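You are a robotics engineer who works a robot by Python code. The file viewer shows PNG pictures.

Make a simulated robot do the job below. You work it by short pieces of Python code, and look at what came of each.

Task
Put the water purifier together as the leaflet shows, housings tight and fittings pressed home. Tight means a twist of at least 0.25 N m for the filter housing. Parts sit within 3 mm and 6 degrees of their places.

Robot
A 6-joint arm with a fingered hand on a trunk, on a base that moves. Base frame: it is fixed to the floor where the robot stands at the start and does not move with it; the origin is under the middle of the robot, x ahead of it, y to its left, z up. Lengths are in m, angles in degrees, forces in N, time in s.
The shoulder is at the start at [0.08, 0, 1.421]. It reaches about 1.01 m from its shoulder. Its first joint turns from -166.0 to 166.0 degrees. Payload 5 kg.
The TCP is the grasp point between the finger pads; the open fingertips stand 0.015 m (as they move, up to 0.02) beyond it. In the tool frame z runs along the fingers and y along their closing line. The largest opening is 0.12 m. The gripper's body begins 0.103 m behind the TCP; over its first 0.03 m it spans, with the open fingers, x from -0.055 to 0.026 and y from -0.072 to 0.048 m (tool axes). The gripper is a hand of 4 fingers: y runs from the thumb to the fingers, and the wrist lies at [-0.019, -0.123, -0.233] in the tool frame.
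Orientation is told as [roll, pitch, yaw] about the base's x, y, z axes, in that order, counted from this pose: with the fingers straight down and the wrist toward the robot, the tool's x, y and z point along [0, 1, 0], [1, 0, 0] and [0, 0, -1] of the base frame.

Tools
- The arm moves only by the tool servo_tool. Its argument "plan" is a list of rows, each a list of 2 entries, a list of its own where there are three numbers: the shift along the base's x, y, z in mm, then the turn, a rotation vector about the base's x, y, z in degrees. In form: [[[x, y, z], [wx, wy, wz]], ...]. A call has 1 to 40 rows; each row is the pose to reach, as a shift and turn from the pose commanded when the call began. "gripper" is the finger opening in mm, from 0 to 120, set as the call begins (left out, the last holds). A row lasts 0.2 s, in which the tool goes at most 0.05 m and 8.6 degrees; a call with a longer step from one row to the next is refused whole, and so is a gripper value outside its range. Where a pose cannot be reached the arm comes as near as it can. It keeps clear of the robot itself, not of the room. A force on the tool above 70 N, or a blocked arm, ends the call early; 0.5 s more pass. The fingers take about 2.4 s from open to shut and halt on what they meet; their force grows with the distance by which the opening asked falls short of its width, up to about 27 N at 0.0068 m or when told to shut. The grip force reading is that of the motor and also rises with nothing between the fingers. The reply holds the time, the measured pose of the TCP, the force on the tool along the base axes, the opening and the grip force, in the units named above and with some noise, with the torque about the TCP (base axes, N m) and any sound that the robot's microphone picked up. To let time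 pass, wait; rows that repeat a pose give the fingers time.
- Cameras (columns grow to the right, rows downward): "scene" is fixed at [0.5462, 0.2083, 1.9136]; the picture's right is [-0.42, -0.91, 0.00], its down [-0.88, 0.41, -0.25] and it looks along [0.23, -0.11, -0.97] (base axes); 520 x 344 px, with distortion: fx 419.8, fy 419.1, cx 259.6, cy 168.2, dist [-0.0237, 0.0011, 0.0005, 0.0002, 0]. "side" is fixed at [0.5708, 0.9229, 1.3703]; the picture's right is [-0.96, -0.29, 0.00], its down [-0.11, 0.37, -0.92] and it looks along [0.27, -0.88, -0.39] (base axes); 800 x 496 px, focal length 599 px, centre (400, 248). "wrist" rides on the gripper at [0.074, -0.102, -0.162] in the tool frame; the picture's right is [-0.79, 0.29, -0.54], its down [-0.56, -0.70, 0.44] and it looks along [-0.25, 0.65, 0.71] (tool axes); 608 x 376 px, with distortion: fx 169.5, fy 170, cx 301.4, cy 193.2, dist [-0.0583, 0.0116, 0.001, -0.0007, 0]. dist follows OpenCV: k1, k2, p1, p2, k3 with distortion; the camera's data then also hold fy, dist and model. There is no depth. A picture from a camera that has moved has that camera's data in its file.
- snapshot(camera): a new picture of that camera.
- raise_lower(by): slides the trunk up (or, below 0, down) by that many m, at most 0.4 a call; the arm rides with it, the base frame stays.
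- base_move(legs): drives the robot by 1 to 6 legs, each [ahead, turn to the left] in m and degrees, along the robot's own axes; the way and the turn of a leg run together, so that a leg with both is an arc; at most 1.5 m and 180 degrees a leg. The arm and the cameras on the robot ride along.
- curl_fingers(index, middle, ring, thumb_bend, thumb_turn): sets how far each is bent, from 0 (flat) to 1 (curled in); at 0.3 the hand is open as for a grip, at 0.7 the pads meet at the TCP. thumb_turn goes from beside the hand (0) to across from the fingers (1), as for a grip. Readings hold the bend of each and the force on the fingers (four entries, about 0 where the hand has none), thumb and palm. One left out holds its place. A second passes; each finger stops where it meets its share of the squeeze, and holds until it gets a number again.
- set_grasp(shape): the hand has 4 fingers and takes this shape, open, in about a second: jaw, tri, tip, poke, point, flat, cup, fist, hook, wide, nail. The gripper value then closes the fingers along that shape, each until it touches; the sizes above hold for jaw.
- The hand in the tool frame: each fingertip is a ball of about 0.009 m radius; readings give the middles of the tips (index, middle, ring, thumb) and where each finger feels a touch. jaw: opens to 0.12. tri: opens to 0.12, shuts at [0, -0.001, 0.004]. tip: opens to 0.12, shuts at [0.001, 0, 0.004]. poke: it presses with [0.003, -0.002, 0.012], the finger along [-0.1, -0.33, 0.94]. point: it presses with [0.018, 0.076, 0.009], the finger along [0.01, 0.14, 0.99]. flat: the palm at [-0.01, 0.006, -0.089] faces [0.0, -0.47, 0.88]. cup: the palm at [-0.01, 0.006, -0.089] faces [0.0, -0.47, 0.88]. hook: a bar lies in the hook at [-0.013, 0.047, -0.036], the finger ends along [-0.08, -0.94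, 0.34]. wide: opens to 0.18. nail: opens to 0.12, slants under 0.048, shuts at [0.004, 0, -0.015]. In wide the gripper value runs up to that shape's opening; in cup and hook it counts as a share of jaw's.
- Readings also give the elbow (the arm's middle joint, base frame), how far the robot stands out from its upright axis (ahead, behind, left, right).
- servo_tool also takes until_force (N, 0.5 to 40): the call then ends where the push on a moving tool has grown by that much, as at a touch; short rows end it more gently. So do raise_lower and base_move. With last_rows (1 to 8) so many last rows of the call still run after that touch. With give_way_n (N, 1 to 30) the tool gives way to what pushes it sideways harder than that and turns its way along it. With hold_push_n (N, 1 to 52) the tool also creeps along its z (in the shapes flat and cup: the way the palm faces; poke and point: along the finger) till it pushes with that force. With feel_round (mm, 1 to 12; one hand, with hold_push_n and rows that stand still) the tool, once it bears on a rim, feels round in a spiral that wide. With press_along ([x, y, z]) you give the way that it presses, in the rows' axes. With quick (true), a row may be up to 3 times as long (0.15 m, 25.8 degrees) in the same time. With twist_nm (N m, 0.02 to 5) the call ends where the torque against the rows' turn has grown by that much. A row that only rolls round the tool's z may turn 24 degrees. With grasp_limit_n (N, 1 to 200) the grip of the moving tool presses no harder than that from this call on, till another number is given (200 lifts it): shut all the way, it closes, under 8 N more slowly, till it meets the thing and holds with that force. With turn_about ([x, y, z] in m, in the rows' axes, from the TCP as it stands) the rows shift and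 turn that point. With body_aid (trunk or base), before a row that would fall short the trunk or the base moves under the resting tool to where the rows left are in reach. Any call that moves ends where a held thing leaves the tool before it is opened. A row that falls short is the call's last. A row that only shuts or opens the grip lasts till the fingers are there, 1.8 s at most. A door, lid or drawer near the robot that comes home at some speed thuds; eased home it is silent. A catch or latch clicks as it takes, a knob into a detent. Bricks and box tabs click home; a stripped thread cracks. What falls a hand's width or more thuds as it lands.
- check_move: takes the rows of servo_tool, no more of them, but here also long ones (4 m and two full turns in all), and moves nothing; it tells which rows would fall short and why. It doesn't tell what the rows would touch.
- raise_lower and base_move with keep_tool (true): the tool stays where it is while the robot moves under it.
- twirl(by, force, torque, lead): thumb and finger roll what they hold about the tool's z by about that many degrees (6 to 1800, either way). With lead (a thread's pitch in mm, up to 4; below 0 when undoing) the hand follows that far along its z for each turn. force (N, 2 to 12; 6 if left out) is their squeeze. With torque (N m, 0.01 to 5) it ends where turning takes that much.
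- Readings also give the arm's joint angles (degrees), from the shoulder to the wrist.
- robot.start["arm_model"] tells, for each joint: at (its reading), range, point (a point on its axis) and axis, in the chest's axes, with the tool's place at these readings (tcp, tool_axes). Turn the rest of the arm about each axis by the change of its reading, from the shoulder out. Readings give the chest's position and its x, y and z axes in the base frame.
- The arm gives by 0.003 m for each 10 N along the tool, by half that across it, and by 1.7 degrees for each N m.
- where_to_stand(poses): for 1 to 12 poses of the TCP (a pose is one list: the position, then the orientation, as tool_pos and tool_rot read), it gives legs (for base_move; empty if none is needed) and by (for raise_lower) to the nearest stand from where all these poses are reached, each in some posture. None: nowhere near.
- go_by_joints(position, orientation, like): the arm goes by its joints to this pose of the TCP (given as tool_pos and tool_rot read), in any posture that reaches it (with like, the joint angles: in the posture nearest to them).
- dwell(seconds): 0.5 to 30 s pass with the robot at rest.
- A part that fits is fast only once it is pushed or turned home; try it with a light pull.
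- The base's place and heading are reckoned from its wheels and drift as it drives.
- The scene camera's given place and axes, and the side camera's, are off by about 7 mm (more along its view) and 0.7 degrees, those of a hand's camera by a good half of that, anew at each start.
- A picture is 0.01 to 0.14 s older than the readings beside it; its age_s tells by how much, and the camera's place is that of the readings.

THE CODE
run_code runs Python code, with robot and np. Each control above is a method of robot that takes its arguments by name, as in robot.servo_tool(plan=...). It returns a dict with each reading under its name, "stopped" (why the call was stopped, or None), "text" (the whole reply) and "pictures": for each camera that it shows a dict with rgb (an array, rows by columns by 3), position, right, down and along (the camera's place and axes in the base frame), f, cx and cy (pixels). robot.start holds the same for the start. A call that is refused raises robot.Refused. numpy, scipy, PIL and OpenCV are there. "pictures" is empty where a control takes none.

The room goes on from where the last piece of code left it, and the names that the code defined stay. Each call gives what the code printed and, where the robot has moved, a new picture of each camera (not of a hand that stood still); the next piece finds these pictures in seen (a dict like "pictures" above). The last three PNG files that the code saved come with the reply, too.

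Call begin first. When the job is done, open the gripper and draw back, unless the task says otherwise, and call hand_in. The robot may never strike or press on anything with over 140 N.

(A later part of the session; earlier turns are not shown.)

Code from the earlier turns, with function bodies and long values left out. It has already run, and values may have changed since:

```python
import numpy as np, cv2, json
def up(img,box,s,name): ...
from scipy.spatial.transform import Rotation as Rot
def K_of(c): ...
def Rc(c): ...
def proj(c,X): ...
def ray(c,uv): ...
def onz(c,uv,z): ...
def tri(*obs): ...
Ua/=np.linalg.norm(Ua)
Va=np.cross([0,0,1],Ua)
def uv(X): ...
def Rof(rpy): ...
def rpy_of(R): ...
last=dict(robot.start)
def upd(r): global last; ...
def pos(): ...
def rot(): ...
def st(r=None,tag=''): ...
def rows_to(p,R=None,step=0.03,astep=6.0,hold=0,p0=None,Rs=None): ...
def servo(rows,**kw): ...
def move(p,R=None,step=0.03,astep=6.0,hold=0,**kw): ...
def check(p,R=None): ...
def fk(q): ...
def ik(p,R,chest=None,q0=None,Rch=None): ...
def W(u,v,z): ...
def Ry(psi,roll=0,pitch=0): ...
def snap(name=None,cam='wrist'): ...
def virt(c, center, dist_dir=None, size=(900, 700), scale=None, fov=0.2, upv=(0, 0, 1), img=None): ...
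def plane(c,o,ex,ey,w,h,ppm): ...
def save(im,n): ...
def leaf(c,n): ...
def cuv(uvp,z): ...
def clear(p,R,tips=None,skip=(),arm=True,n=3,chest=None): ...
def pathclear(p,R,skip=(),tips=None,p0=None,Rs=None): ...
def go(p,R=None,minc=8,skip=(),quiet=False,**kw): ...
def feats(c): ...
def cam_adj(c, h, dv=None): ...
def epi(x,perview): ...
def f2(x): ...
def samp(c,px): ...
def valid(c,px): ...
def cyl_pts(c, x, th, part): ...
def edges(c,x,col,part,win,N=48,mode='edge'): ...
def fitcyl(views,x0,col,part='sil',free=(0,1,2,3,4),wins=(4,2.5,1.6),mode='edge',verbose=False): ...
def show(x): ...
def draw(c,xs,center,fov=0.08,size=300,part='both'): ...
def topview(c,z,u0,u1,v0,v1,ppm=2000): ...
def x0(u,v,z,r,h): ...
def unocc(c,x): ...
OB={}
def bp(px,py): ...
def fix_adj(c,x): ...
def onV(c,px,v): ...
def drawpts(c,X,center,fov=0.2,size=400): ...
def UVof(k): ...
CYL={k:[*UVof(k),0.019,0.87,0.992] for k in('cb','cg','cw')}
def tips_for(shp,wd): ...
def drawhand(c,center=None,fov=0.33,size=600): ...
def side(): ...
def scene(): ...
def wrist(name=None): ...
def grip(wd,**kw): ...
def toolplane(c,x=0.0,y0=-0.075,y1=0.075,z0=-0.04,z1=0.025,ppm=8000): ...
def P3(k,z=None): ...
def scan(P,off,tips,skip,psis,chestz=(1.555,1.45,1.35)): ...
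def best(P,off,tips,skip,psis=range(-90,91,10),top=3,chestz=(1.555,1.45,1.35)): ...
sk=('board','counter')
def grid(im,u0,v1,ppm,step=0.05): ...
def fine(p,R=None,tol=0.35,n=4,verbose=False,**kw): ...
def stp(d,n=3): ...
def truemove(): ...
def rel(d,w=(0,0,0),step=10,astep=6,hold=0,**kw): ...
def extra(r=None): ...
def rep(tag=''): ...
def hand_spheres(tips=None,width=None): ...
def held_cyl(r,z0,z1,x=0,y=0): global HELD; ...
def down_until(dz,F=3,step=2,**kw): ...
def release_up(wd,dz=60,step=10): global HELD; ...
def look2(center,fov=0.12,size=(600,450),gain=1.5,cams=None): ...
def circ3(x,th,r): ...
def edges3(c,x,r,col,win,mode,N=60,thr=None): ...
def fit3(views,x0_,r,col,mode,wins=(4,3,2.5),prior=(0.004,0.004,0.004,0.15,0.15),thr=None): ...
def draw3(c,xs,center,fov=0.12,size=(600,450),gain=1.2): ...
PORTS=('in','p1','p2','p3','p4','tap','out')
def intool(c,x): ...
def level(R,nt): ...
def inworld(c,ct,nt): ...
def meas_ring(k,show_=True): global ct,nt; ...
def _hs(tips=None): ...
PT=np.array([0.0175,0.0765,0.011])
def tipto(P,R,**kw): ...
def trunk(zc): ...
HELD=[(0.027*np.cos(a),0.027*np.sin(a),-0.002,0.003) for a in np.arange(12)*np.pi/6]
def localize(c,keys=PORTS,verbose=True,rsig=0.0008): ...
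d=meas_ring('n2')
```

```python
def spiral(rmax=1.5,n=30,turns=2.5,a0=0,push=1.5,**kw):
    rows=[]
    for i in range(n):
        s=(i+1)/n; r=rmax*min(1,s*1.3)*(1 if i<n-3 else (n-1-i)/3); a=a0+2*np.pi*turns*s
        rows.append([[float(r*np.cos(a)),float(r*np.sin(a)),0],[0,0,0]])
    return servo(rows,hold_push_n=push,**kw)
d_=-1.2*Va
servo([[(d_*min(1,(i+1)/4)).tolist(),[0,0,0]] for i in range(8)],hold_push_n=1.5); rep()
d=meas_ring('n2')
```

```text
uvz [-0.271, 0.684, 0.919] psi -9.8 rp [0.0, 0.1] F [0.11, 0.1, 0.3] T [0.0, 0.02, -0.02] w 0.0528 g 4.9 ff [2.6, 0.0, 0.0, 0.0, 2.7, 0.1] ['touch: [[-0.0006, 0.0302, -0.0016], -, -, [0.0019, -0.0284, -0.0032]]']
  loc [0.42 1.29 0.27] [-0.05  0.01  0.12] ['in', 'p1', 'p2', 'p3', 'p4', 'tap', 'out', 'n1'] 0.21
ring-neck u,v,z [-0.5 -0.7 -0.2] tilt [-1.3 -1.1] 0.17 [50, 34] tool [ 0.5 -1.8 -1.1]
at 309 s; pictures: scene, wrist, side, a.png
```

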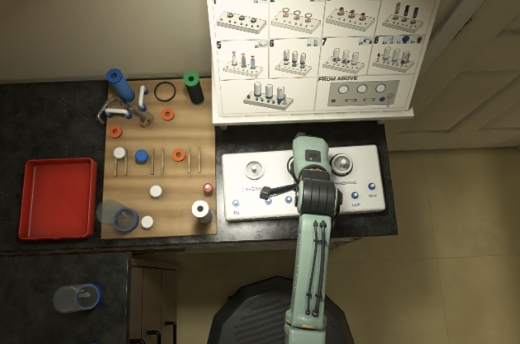

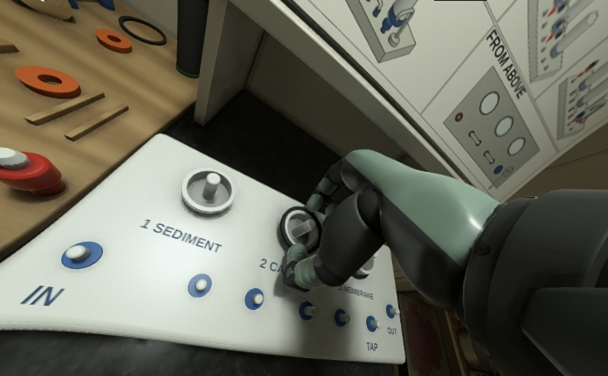

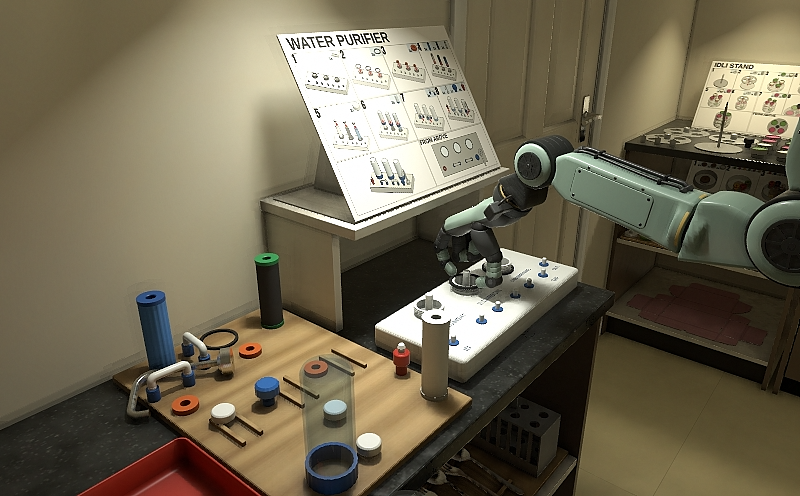

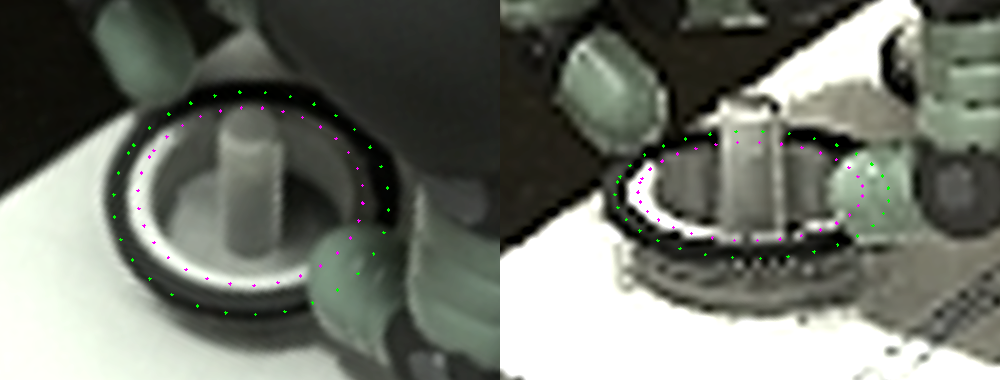

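```python
rel([0,0,-9],step=1,until_force=2.5,hold=1); rep()
def nail_release(wd,up=4):
    global HELD
    servo([[[0,0,up*(i+1)/3],[0,0,0]] for i in range(3)]+[[[0,0,up],[0,0,0]]]*2,gripper=wd); HELD=[]
nail_release(58,3); rep()
rel([0,0,32],step=5); 
go(W(-0.26,0.64,0.97),Ry(-10),minc=5,step=0.015,hold=2)
def check_ring(k):
    c=localize(wrist(),PORTS+('n1','n2','n3')); s_=side()
    x,e,n=fit3([c,s_],np.r_[P3(k,0.907),0,0],0.0274,'dark','ridge',thr=0.08); print(show(x)[:3],np.degrees(x[3:]),e,n)
    save(np.hstack([draw3(cc,[(x,0.0274)],P3(k),fov=0.1,size=(400,300),gain=1) for cc in(c,s_)]),'a.png')
check_ring('n2')
```

```text
uvz [-0.27, 0.685, 0.912] psi -9.8 rp [0.0, 0.1] F [0.5, 0.5, -0.5] T [0.01, 0.0, -0.01] w 0.0528 g 4.7 ff [2.5, 0.0, 0.0, 0.0, 2.5, 0.0] ['touch: [[-0.001, 0.03, -0.0017], -, -, [0.0033, -0.0295, -0.0034]]']
 uvz [-0.27, 0.684, 0.913] psi -9.8 rp [0.0, 0.1] F [-0.23, 0.13, -0.18] T [0.01, -0.01, 0.0] w 0.0577 g 0.0 ff [0.0, 0.0, 0.0, 0.0, 0.0, 0.1] []
go [-0.259  0.642  0.971] psi -9.9 err [ 2.  -1.5  0.8] clr (13, 'shelf') stop None
  loc [ 0.36 -0.48  0.86] [-0.07  0.01 -0.03] ['in', 'p1', 'p2', 'p3', 'tap', 'out', 'n1', 'n2'] 0.2
[-271.3  684.2  906.6] [-0.6551 -0.1489] 0.13 [37, 47]
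at 316 s; pictures: scene, wrist, side, a.png
```

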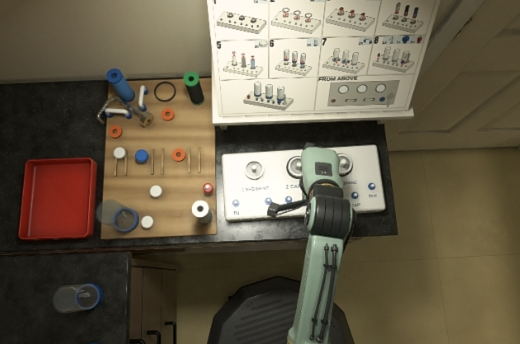

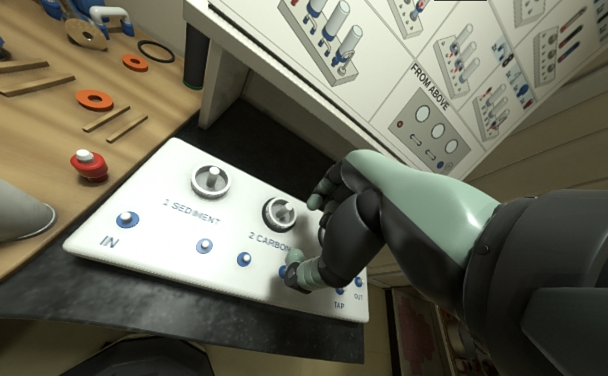

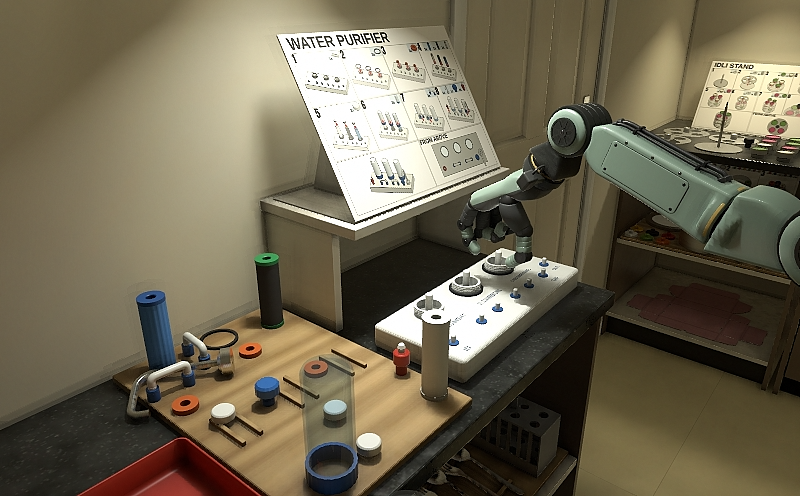

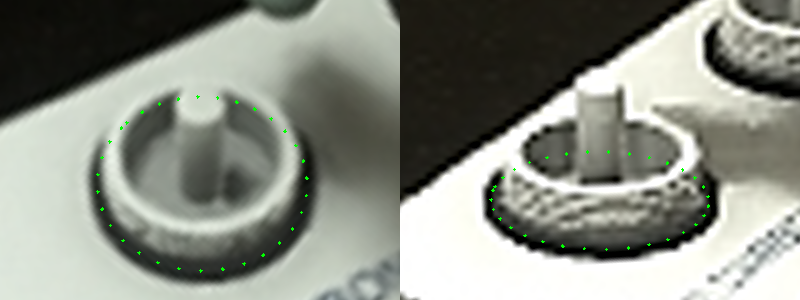

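```python
go(W(-0.36,0.62,1.03),Ry(0),minc=8)
upd(robot.set_grasp(shape='tip')); grip(46)
print('g2'); best(P3('g2',0.871),(0.0,0,0.016),tips_for('tip',46),sk+('g2',),chestz=(1.55,1.47))
go(W(-0.57,0.65,1.04),Ry(10),minc=8)
go(W(-0.60,0.80,0.98),Ry(10),minc=8)
TO=np.array([0.0,-0.001,0.0])
R=Ry(10); p=P3('g2',0.0)-R@TO
trunk(1.50)
go(p+[0,0,0.905],R,minc=5,step=0.015,hold=2)
def fit_gasket(k,z=0.878,cams=None):
    c=wrist(); x,e,n=fitcyl([c]+(cams or []),np.r_[OB[k][:2],z,0.0171,0.0065],'orange',free=(0,1)); t_=rot().T@(x[:3]-pos())*1000; print(k,show(x),e,n,'tool',t_.round(1)); return x,t_,c
x,t_,c=fit_gasket('g2')
save(np.hstack([draw(cc,[x],x[:3],fov=0.14,size=400) for cc in (c,side())]),'a.png')
```

```text
go [-0.362  0.62   1.032] psi -0.2 err [0.5 2.  1.5] clr (31, 'sn2') stop None
g2
    ([(18, 'cg'), (24, 'leaf'), (26, 'spb')], 20, 1.55)
    ([(16, 'cg'), (31, 'spb'), (36, 'u1b')], 10, 1.55)
    ([(11, 'cg'), (27, 'spb'), (43, 'u1b')], 0, 1.55)
go [-0.568  0.648  1.041] psi 10.0 err [-2.2 -1.3  1.2] clr (34, 'cw') stop None
go [-0.602  0.798  0.977] psi 10.0 err [-1.   2.2 -2.9] clr (51, 'cg') stop None
trunk [0.2338, 0.2475, 1.5008] [-0.602  0.8    0.977] []
go [-0.603  0.861  0.906] psi 10.1 err [-0.6  0.9  0.5] clr (17, 'cg') stop None
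g2 [-602.4  861.4  878.    17.1    6.5] 0.22 43 tool [-0.6  0.5 27.5]
at 328 s; pictures: scene, wrist, side, a.png
```

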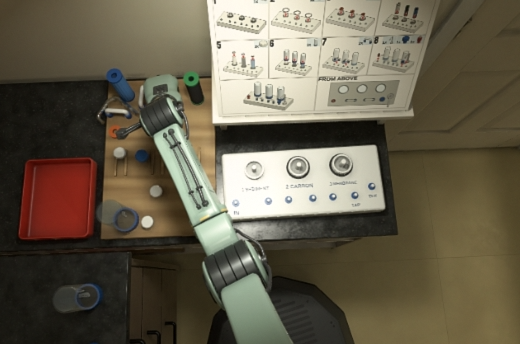

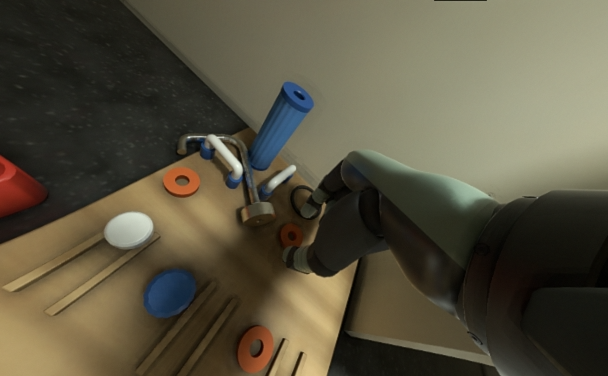

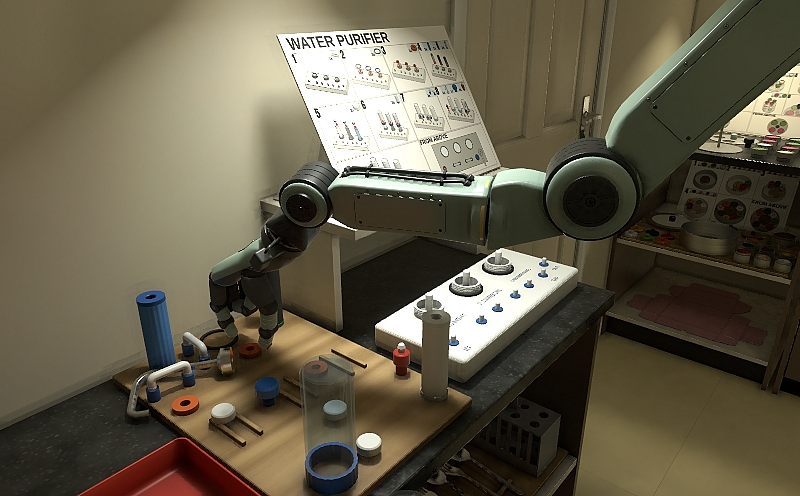

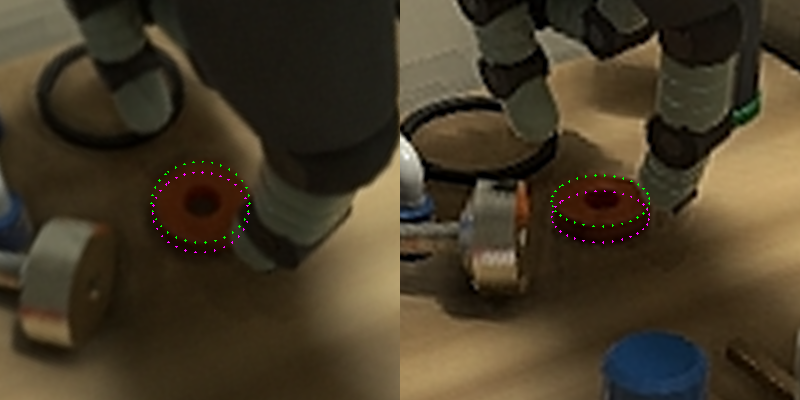

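```python
grip(42)
down_until(26,2.0,step=1); rep()
rel([0,0,0.4])
grip(20,grasp_limit_n=5); rep(); print(last['fingertips'])
rel([0,0,30],step=4,hold=2); rep()
save(look2(pos()+[0,0,-0.01],size=(500,380)),'a.png')
```

```text
uvz [-0.602, 0.862, 0.888] psi 10.2 rp [-0.1, 0.1] F [-0.8, -0.8, -0.1] T [0.01, 0.0, 0.0] w 0.0426 g 0.3 ff [0.6, 0.0, 0.0, 0.0, 0.0, 0.0] ['touch: [[0.0028, 0.0333, 0.0159], -, -, -]', "stopped in row 20: the force on the tool changed by as much as was asked; the commanded pose now lies on the row's line, as far along as the tool got"]
 uvz [-0.601, 0.861, 0.887] psi 10.1 rp [-0.1, 0.1] F [0.21, -0.06, 1.06] T [-0.01, -0.03, 0.01] w 0.0291 g 5.1 ff [3.4, 0.1, 0.1, 0.0, 3.2, 0.0] ['touch: [[0.0003, 0.016, 0.0076], -, -, [-0.0012, -0.0178, 0.0078]]']
[[0.0008, 0.0229, 0.0041], [-0.0111, -0.0053, -0.0615], [-0.0331, -0.008, -0.0712], [0.0001, -0.0237, 0.0033]]
 uvz [-0.602, 0.863, 0.918] psi 10.1 rp [-0.1, 0.1] F [-0.33, -0.09, -0.07] T [-0.01, 0.02, 0.01] w 0.0222 g 5.1 ff [2.5, 0.0, 0.0, 0.0, 2.7, 0.1] ['touch: [[0.0013, 0.0112, 0.0071], -, -, [-0.0011, -0.0224, 0.0147]]']
at 337 s; pictures: scene, wrist, side, a.png
```

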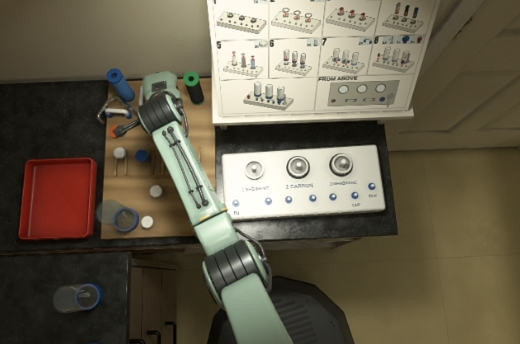

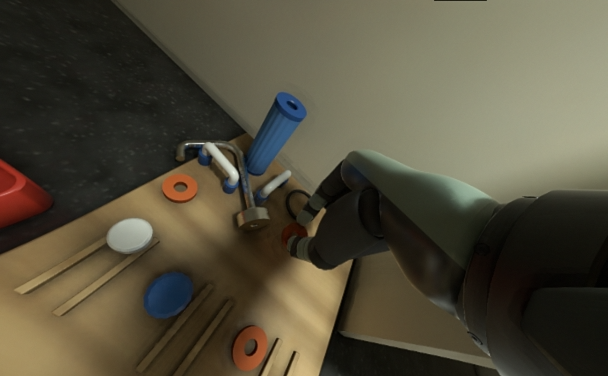

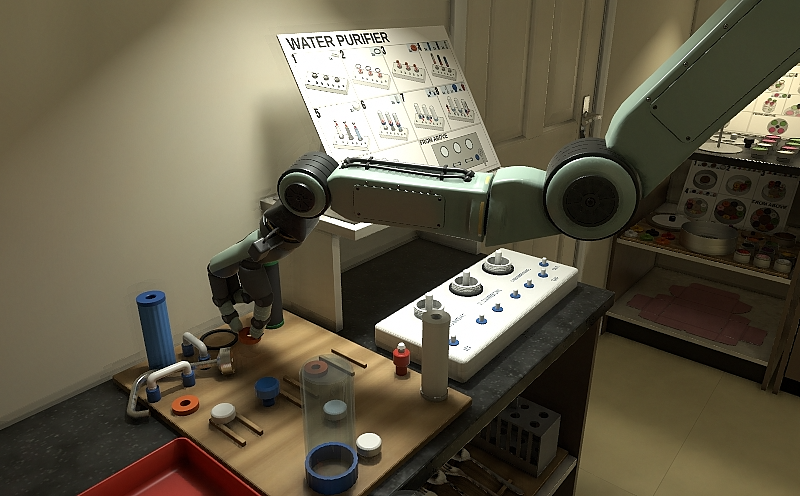

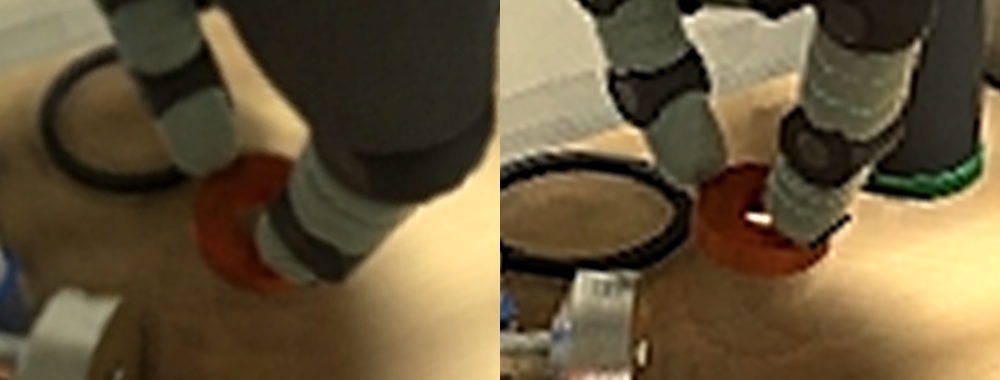

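```python
del CYL['g2']
go(W(-0.595,0.76,0.918),Ry(10),minc=8,step=0.012)
go(W(-0.585,0.665,0.905),Ry(10),minc=8,step=0.012); rep()
down_until(20,1.5,step=1); rep()
grip(44); rel([0,0,40],step=8)
OB['g2'][:2]=pos()[:2]+(-0.004*Va[:2])
x,e,n=fitcyl([wrist(),side()],np.r_[OB['g2'][:2],0.878,0.0171,0.0065],'orange',free=(0,1),wins=(6,4,2.5,1.6)); print(show(x),e,n); OB['g2']=x; CYL['g2']=[*UVof('g2'),0.017,0.87,0.878]
save(np.hstack([draw(cc,[x],x[:3],fov=0.14,size=400) for cc in (wrist(),side())]),'a.png')
```

```text
go [-0.594  0.757  0.918] psi 10.0 err [-3.   0.2  0.3] clr (17, 'spb') stop None
go [-0.585  0.667  0.905] psi 10.0 err [ 1.5 -0.8 -0.2] clr (22, 'board') stop None
 uvz [-0.585, 0.667, 0.905] psi 10.0 rp [0.0, 0.0] F [0.0, -1.0, -0.7] T [-0.01, 0.03, -0.01] w 0.0218 g 4.5 ff [2.9, 0.0, 0.0, 0.0, 3.0, 0.0] ['touch: [[0.001, 0.0111, 0.008], -, -, [-0.0008, -0.0224, 0.014]]']
 uvz [-0.586, 0.668, 0.894] psi 10.0 rp [0.1, 0.4] F [0.6, 0.5, 0.2] T [-0.01, 0.04, -0.01] w 0.0203 g 1.1 ff [0.5, 0.0, 0.0, 0.1, 0.7, 0.0] ['touch: [[0.0009, 0.0114, 0.0087], -, -, [0.0004, -0.0178, 0.0129]]', "stopped in row 14: the force on the tool changed by as much as was asked; the commanded pose now lies on the row's line, as far along as the tool got"]
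[-585.9  660.4  878.    17.1    6.5] 0.34 65
at 347 s; pictures: scene, wrist, side, a.png
```

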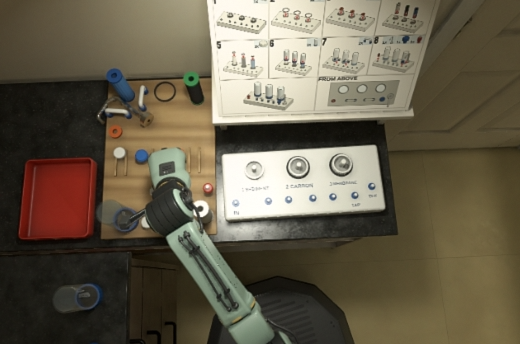

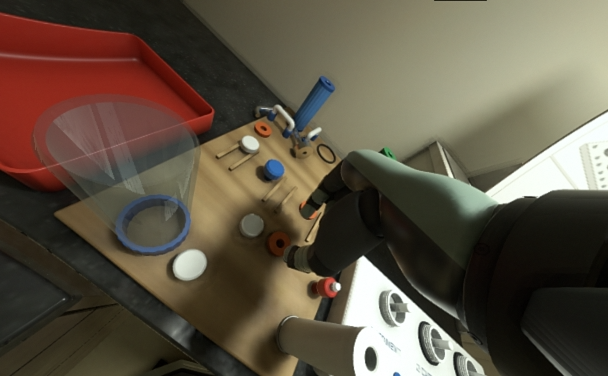

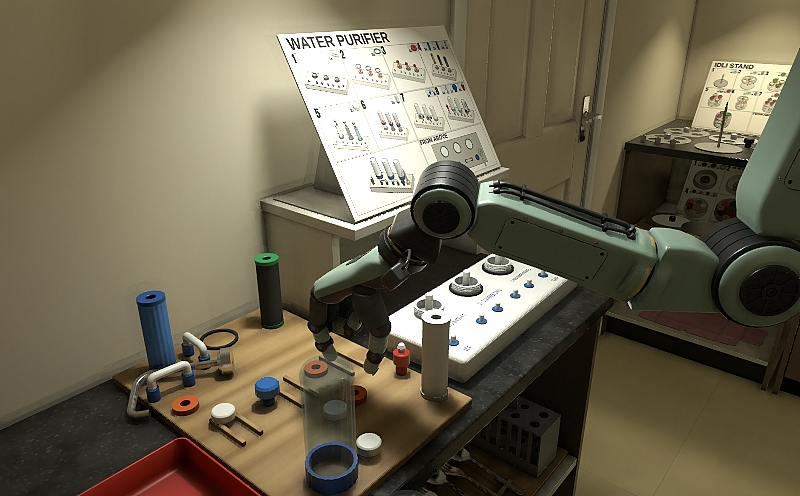

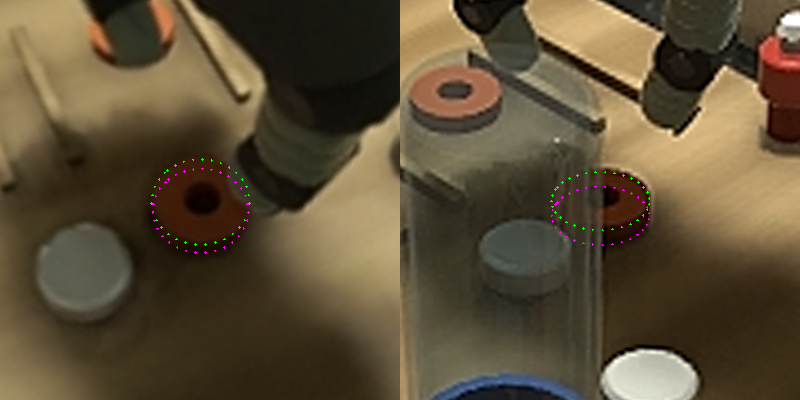

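```python
go(W(-0.60,0.70,0.99),Ry(0),minc=8)
upd(robot.set_grasp(shape='point'))
path=[W(-0.611,0.921,0.872),W(-0.603,0.88,0.872),W(-0.595,0.84,0.872),W(-0.555,0.79,0.872)]
for psi in (-45,-35,-25,-15,-5,10,25):
    R=Ry(psi); print(psi,[clear(P-R@PT,R,skip=sk,n=1,chest=[0.234,0.247,1.47])[0][0] for P in path],ik(path[0]-R@PT,R,chest=[0.234,0.247,1.47])[:2])
```

```text
go [-0.6   0.7   0.99] psi 0.2 err [0.4 0.4 0.2] clr (43, 'g2') stop None
-45 [(-10, 'u1a'), (-6, 'spb'), (15, 'spb'), (19, 'raile')] (array([-22.,  56.,   0.,  12., -40., -65.,  96.]), 0.048)
-35 [(-6, 'spb'), (-6, 'spb'), (21, 'spb'), (19, 'raile')] (array([-21.,  45.,   0.,  36., -37., -70.,  79.]), 0.0)
-25 [(-6, 'spb'), (-1, 'spb'), (27, 'spb'), (19, 'raile')] (array([-19.,  37.,   0.,  50., -33., -69.,  64.]), 0.0)
-15 [(-5, 'spb'), (7, 'spb'), (28, 'spb'), (19, 'raile')] (array([-17.,  33.,   0.,  59., -28., -66.,  50.]), 0.0)
-5 [(2, 'spb'), (13, 'spb'), (28, 'spb'), (18, 'raile')] (array([-14.,  30.,   0.,  64., -21., -62.,  36.]), 0.0)
10 [(-2, 'cg'), (18, 'cg'), (28, 'spb'), (18, 'raile')] (array([ -8.,  28.,   0.,  67.,  -8., -58.,  13.]), 0.0)
25 [(-17, 'leaf'), (-8, 'shelf'), (3, 'shelf'), (18, 'raile')] (array([ -3.,  29.,   0.,  64.,   6., -57., -11.]), 0.0)
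at 349 s; pictures: scene, wrist, side
```

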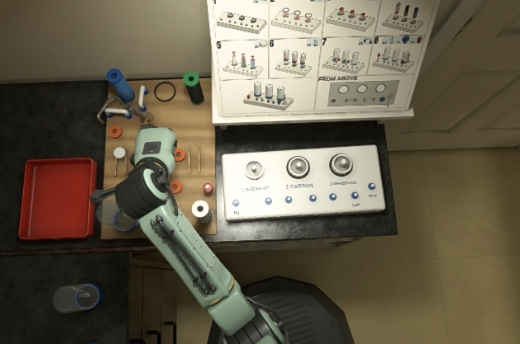

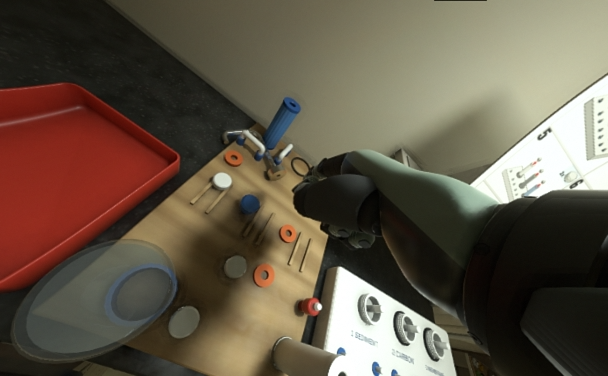

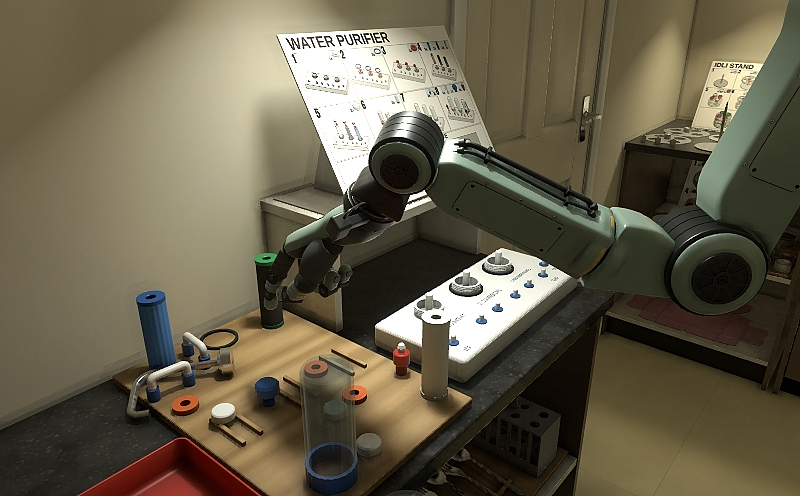

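```python
def Rt(psi,fw=0,lf=0):
    # fw: top of the hand leans to +V, lf: top leans to -U
    return Rot.from_rotvec(np.radians(-fw)*Ua).as_matrix()@Rot.from_rotvec(np.radians(-lf)*Va).as_matrix()@Ry(psi)
print(Rt(0,10,0)[:,2]@Va, Rt(0,0,10)[:,2]@Ua)
res=[]
for psi in (-20,-10,0,10,20):
  for fw in (0,10,20,30):
    for lf in (0,10,20):
        R=Rt(psi,fw,lf); o=min(clear(P-R@PT,R,skip=sk,n=1,arm=False)[0][0] for P in path); q,e,_=ik(path[0]-R@PT,R,chest=[0.234,0.247,1.47])
        if e<0.002: res.append((o,psi,fw,lf,q[3]))
res.sort(reverse=True); print(res[:8])
```

```text
-0.17364817766693036 0.17364817766693036
[((14, 'cg'), 20, 10, 20, np.float64(47.0)), ((14, 'cg'), 0, 20, 10, np.float64(33.0)), ((13, 'spb'), 20, 0, 20, np.float64(59.0)), ((12, 'spb'), 10, 20, 20, np.float64(12.0)), ((10, 'spb'), -20, 20, 0, np.float64(19.0)), ((10, 'cg'), -10, 20, 0, np.float64(37.0)), ((9, 'spb'), 10, 10, 20, np.float64(46.0)), ((9, 'spb'), -10, 20, 10, np.float64(17.0))]
at 349 s; pictures: none, as the robot has not moved
```

```python
R=Rt(0,20,10); PB=np.array([0.0175,0.0765,0.0])   # ball centre
def ballto(P,R,**kw): return go(np.array(P)-R@PB,R,**kw)
trunk(1.46)
ballto(W(-0.605,0.87,0.97),R,minc=8)
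ballto(W(-0.610,0.922,0.93),R,minc=8,step=0.015)
ballto(W(-0.610,0.922,0.895),R,minc=8,step=0.01)
down_until(22,1.5,step=1); rep()
rel([0,0,1.0])
a=look2(W(-0.61,0.92,0.88),size=(500,380),fov=0.16)
rel(8*Ua-42*Va,step=3,until_force=4); rep()
rel(8*Ua-40*Va,step=3,until_force=4); rep()
rel(38*Ua-50*Va,step=3,until_force=4); rep()
rel([0,0,40],step=8)
save(np.vstack([a,look2(W(-0.57,0.81,0.88),size=(500,380),fov=0.16)]),'a.png')
```

```text
trunk [0.2343, 0.247, 1.4613] [-0.601  0.7    0.991] []
go [-0.587  0.797  0.998] psi 0.2 err [-2.4  0.2 -1.5] clr (46, 'cg') stop None
go [-0.594  0.853  0.961] psi 0.2 err [2.2 0.1 2. ] clr (11, 'cg') stop None
go [-0.59   0.851  0.924] psi -0.3 err [-1.4 -2.1 -0.2] clr (11, 'cg') stop None
 uvz [-0.592, 0.851, 0.909] psi -0.4 rp [-9.8, 20.0] F [0.8, -0.8, 0.2] T [0.0, -0.06, 0.04] w 0.1154 g 0.0 ff [0.5, 0.1, 0.1, 0.0, 0.0, 0.0] ['touch: [[0.024, 0.0817, 0.007], -, -, -]', "stopped in row 14: the force on the tool changed by as much as was asked; the commanded pose now lies on the row's line, as far along as the tool got"]
 uvz [-0.584, 0.809, 0.912] psi -0.2 rp [-9.8, 20.0] F [0.4, -0.3, 0.1] T [-0.01, -0.01, 0.0] w 0.1151 g 0.2 ff [0.3, 0.1, 0.0, 0.0, 0.0, 0.0] ['touch: [[0.0192, 0.0787, 0.008], -, -, -]']
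 uvz [-0.575, 0.768, 0.913] psi -0.3 rp [-9.8, 19.8] F [1.3, -0.7, 0.6] T [-0.02, -0.15, 0.0] w 0.0002 g 0.0 ff [2.0, 0.0, 0.1, 0.1, 0.0, 0.1] ['touch: [[0.0177, 0.0821, 0.0072], -, -, -]']
 uvz [-0.537, 0.718, 0.912] psi -0.2 rp [-9.9, 19.8] F [0.2, 0.0, 0.8] T [0.01, -0.13, 0.01] w 0.1152 g 0.0 ff [1.5, 0.0, 0.1, 0.0, 0.0, 0.1] ['touch: [[0.0174, 0.0791, 0.0074], -, -, -]']
at 372 s; pictures: scene, wrist, side, a.png
```

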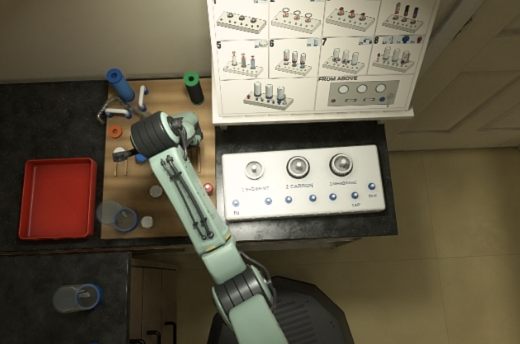

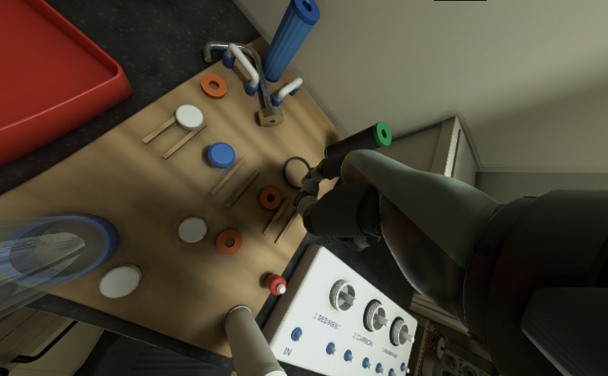

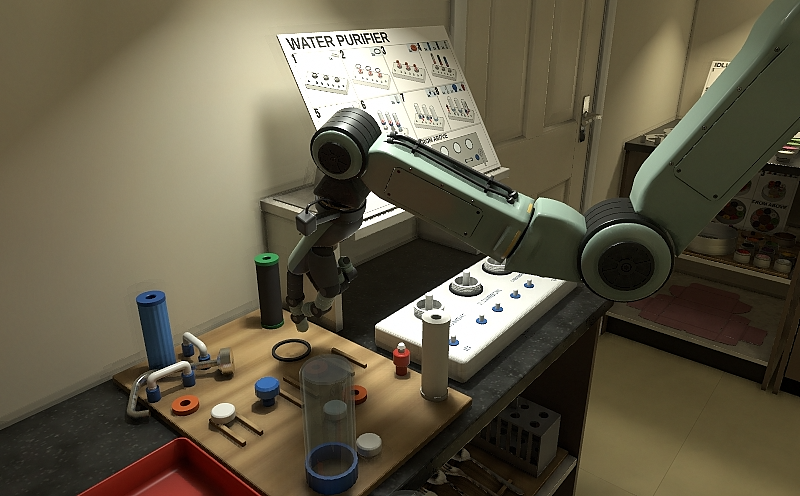

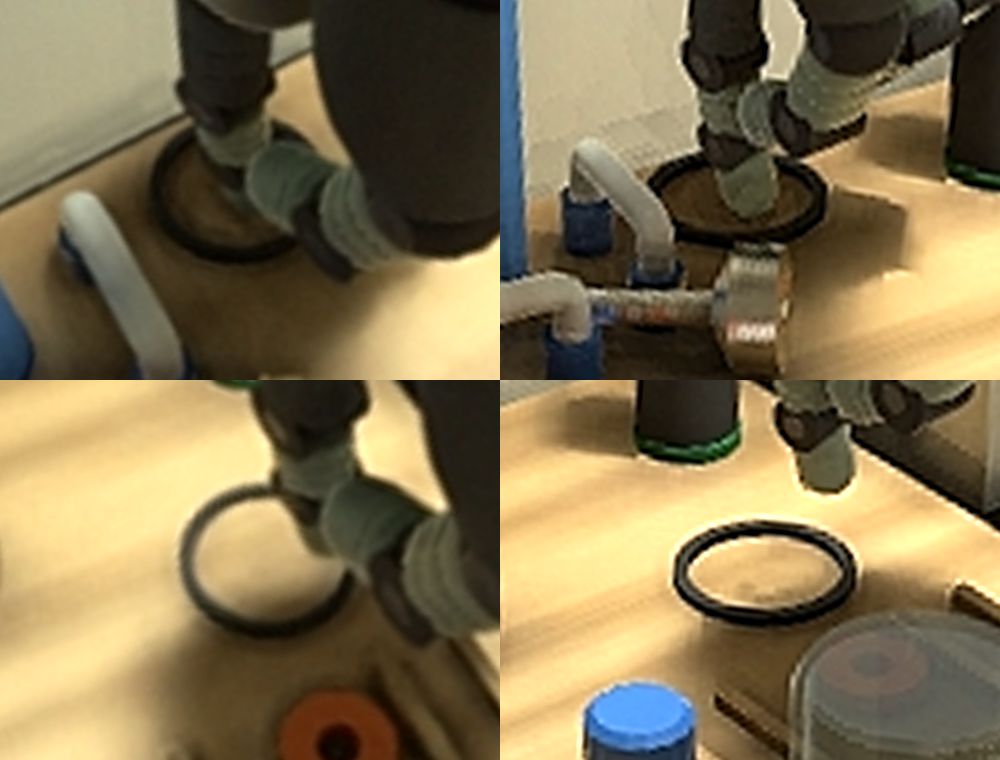

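```python
x,e,n=fitcyl([side(),wrist()],x0(-0.562,0.815,0.872,0.0274,0),'dark',part='top',free=(0,1),mode='ridge',wins=(7,4,2.5,2)); print(show(x),e,n); OB['r1']=x
go(W(-0.59,0.76,1.0),Ry(-10),minc=8)
upd(robot.set_grasp(shape='nail')); grip(56)
R=Ry(-62); NO=np.array([0.001,-0.002,0.0]); p=P3('r1',0.0)-R@NO
print(clear(p+[0,0,0.872],R,skip=sk))
go(W(-0.588,0.79,1.0),Ry(-50),minc=8)
go(p+[0,0,0.94]-0.01*Ua,R,minc=8,step=0.015)
go(p+[0,0,0.885],R,minc=3,step=0.01,hold=2)
c=wrist(); x,e,n=fitcyl([c],OB['r1'],'dark',part='top',free=(0,1),mode='ridge'); t_=rot().T@(x[:3]-pos())*1000; print(show(x),e,n,'tool',t_)
cor=t_[:2]-NO[:2]*1000; assert np.abs(cor).max()<4
rel(rot()@np.r_[cor,0])
down_until(22,2.0,step=1)
servo([[[0,0,0],[0,0,0]]]*6,hold_push_n=3); rep()
servo([[[0,0,0],[0,0,0]]]*5,gripper=48,grasp_limit_n=5,hold_push_n=3); rep()
rel([0,0,30],step=4,hold=2); rep()
save(look2(pos()+[0,0,0.0],size=(400,300)),'a.png')
```

```text
[-560.3  815.5  872.    27.4    0. ] 0.19 61
go [-0.59   0.759  1.001] psi -9.9 err [-0.5  0.7  0.8] clr (32, 'leaf') stop None
([(21, 'raild'), (24, 'cg'), (28, 'legL')], ([-18.0, 40.0, 0.0, 45.0, -37.0, -88.0, 96.0], 0.0))
go [-0.588  0.791  1.   ] psi -50.0 err [ 0.7 -0.6  0.1] clr (48, 'leaf') stop None
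go [-0.568  0.816  0.939] psi -62.1 err [-0.1 -0.4 -1.3] clr (23, 'cg') stop None
go [-0.558  0.815  0.885] psi -62.1 err [-0.4  0.3 -0.2] clr (15, 'board') stop None
[-561.5  814.7  872.    27.4    0. ] 0.22 32 tool [ 1.1509 -3.142  12.7891]
 uvz [-0.559, 0.814, 0.875] psi -62.1 rp [0.0, -0.2] F [-0.53, 0.07, 2.15] T [-0.06, 0.0, -0.02] w 0.056 g 0.0 ff [2.9, 0.0, 0.1, 0.1, 0.1, 0.0] ['touch: [[0.0048, 0.0347, 0.0018], -, -, -]']
 uvz [-0.56, 0.816, 0.872] psi -62.1 rp [0.0, -0.3] F [-0.13, -0.04, 2.88] T [-0.06, -0.01, -0.03] w 0.0524 g 4.8 ff [4.3, 0.0, 0.0, 0.0, 3.3, 0.1] ['touch: [[-0.0012, 0.0308, -0.003], -, -, [0.0017, -0.0305, -0.0027]]']
 uvz [-0.559, 0.815, 0.902] psi -62.1 rp [0.0, -0.2] F [0.15, -0.22, -0.04] T [0.03, 0.0, 0.01] w 0.0525 g 4.8 ff [2.7, 0.1, 0.0, 0.0, 2.6, 0.1] ['touch: [[-0.0008, 0.0301, -0.0022], -, -, [0.002, -0.0292, -0.0038]]']
at 391 s; pictures: scene, wrist, side, a.png
```

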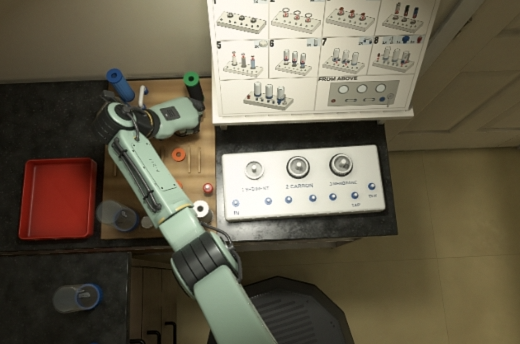

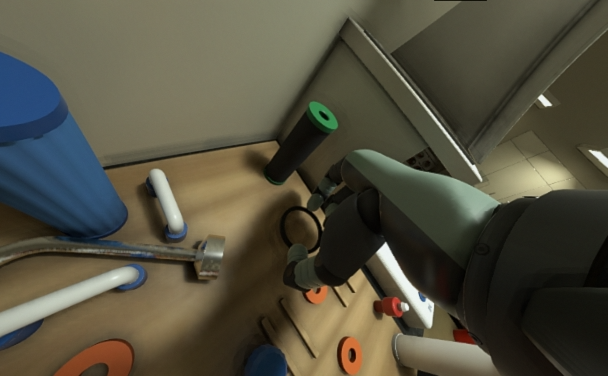

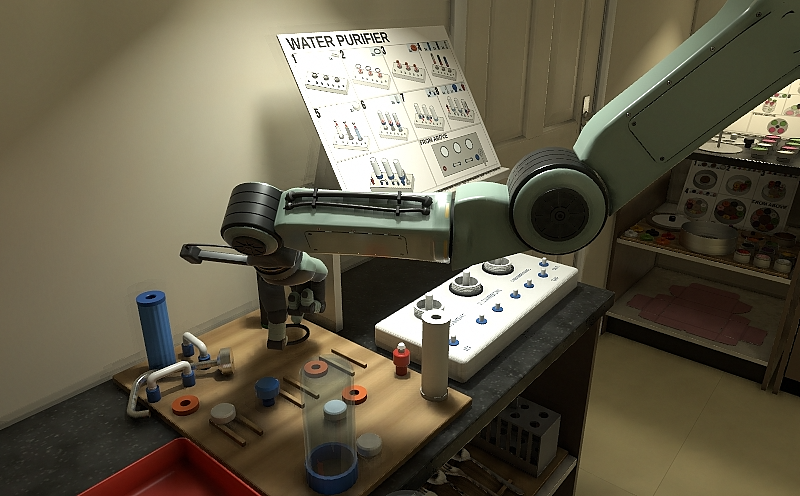

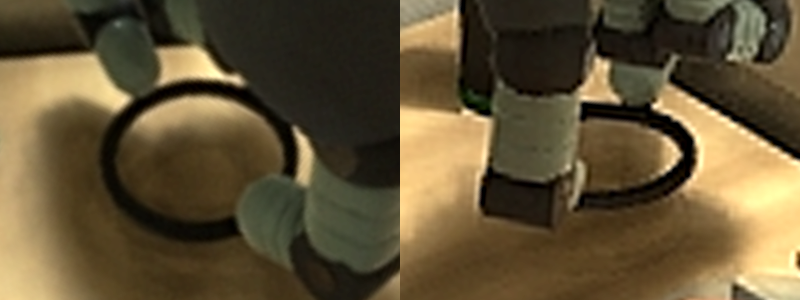

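```python
HELD=[(0.027*np.cos(a),0.027*np.sin(a),-0.002,0.003) for a in np.arange(12)*np.pi/6]
go(W(-0.575,0.79,0.97),Ry(-55),minc=8,step=0.02)
go(W(-0.56,0.67,1.03),Ry(-25),minc=8,step=0.02)
trunk(1.55)
go(W(-0.42,0.63,1.025),Ry(-10),minc=8)
go(W(-0.385,0.66,0.96),Ry(-10),minc=8,step=0.02)
ct,nt=np.array([0.001,-0.001,-0.001]),np.array([0,0,-1.])
go(P3('n1',0.952)-Ry(-10)@ct,Ry(-10),minc=5,step=0.01)
go(P3('n1',0.928)-Ry(-10)@ct,Ry(-10),minc=-5,step=0.006,hold=2)
d=meas_ring('n1',False); d=meas_ring('n1'); rep()
```

```text
go [-0.575  0.79   0.968] psi -54.7 err [ 0.3  0.1 -2.3] clr (25, 'cg') stop None
go [-0.56   0.669  1.031] psi -25.0 err [-0.5  0.7  1.3] clr (29, 'leaf') stop None
trunk [0.2344, 0.2473, 1.5503] [-0.559  0.67   1.032] ['touch: [[-0.0001, 0.0296, -0.0018], -, -, [0.0024, -0.0292, -0.0035]]']
go [-0.418  0.631  1.026] psi -10.2 err [-0.1 -1.9  0.8] clr (28, 'shelf') stop None
go [-0.387  0.657  0.96 ] psi -9.6 err [-1.7  2.6 -0.4] clr (19, 'sn1') stop None
go [-0.381  0.685  0.95 ] psi -10.0 err [ 1.2 -0.7 -0.8] clr (10, 'shelf') stop None
go [-0.38   0.686  0.927] psi -10.0 err [ 1.4 -1.7  0.3] clr (5, 'n1') stop None
  loc [ 0.34 -1.37  1.34] [-0.1   0.    0.13] ['in', 'p1', 'p2', 'p3', 'p4', 'tap', 'out', 'n3'] 0.2
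ring-neck u,v,z [-0.1  1.8  5.7] tilt [-1.8  1.6] 0.17 [30, 30] tool [ 3.1 -2.3  1.9]
  loc [ 0.35 -1.3   1.38] [-0.1   0.    0.13] ['in', 'p1', 'p2', 'p3', 'p4', 'tap', 'out', 'n3'] 0.18
ring-neck u,v,z [-0.8  1.2  6.3] tilt [-1.9  0.9] 0.19 [36, 29] tool [ 3.6 -3.   1.4]
 uvz [-0.38, 0.686, 0.927] psi -10.0 rp [0.2, -0.3] F [0.22, -0.56, -0.04] T [-0.05, -0.01, -0.05] w 0.0517 g 5.0 ff [3.0, 0.0, 0.0, 0.0, 2.8, 0.0] ['touch: [[-0.0005, 0.0303, -0.0029], -, -, [0.002, -0.0293, -0.0025]]']
at 402 s; pictures: scene, wrist, side, a.png
```

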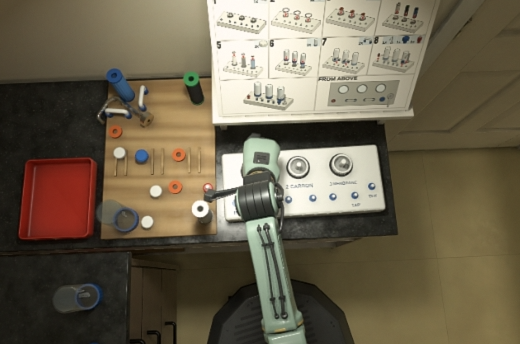

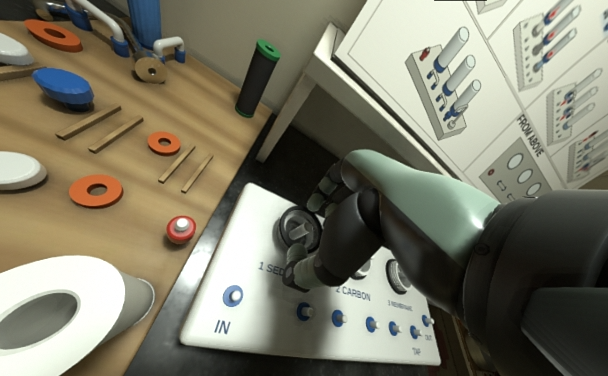

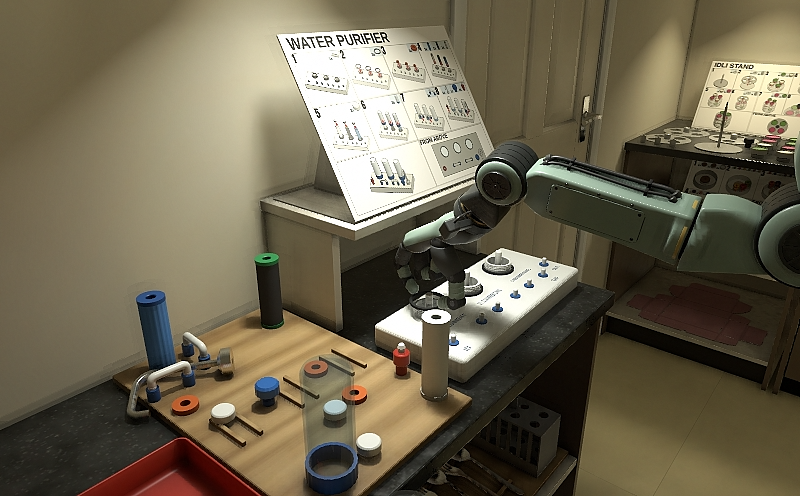

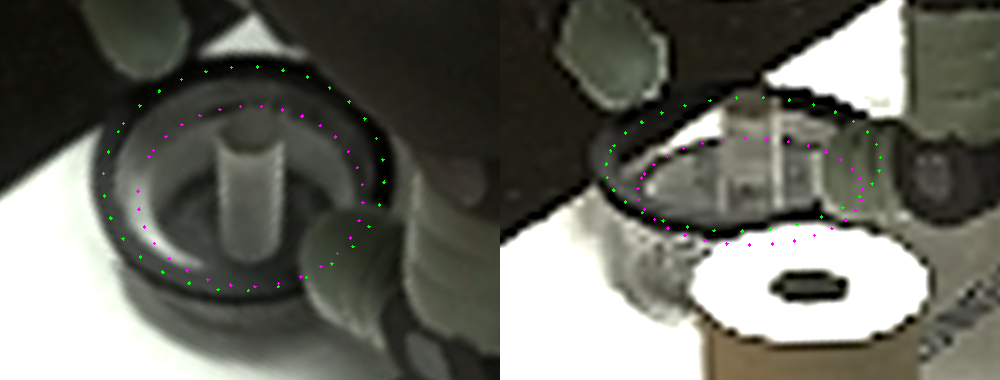

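```python
rel(0.6*Ua-2.3*Va+[0,0,-2],step=2)
r=rel([0,0,-12],step=1,until_force=2,hold=1); rep()
if pos()[2]>0.919:
    spiral(1.6,30,push=1.5); rep()
d=meas_ring('n1')
```

```text
uvz [-0.381, 0.683, 0.92] psi -10.0 rp [0.2, -0.2] F [-0.4, -0.3, 1.1] T [-0.01, -0.05, -0.02] w 0.0511 g 4.9 ff [4.1, 0.0, 0.0, 0.0, 3.3, 0.0] ['touch: [[-0.001, 0.0293, -0.0034], -, -, [0.0025, -0.0304, -0.0026]]', "stopped in row 7: the force on the tool changed by as much as was asked; the commanded pose now lies on the row's line, as far along as the tool got"]
 uvz [-0.381, 0.682, 0.911] psi -10.0 rp [0.2, -0.2] F [0.8, -0.9, -0.1] T [-0.02, -0.01, 0.02] w 0.051 g 5.1 ff [3.4, 0.0, 0.0, 0.0, 2.8, 0.0] ['touch: [[-0.0011, 0.03, -0.0029], -, -, [0.0029, -0.0287, -0.0041]]']
  loc [ 0.6  -0.16 -0.28] [-0.01  0.    0.06] ['in', 'p1', 'p2', 'p3', 'p4', 'tap', 'out'] 0.19
ring-neck u,v,z [-0.9 -1.5 -7.2] tilt [-7.1 -2.6] 0.27 [26, 25] tool [ 1.8 -0.9 -3. ]
at 410 s; pictures: scene, wrist, side, a.png
```

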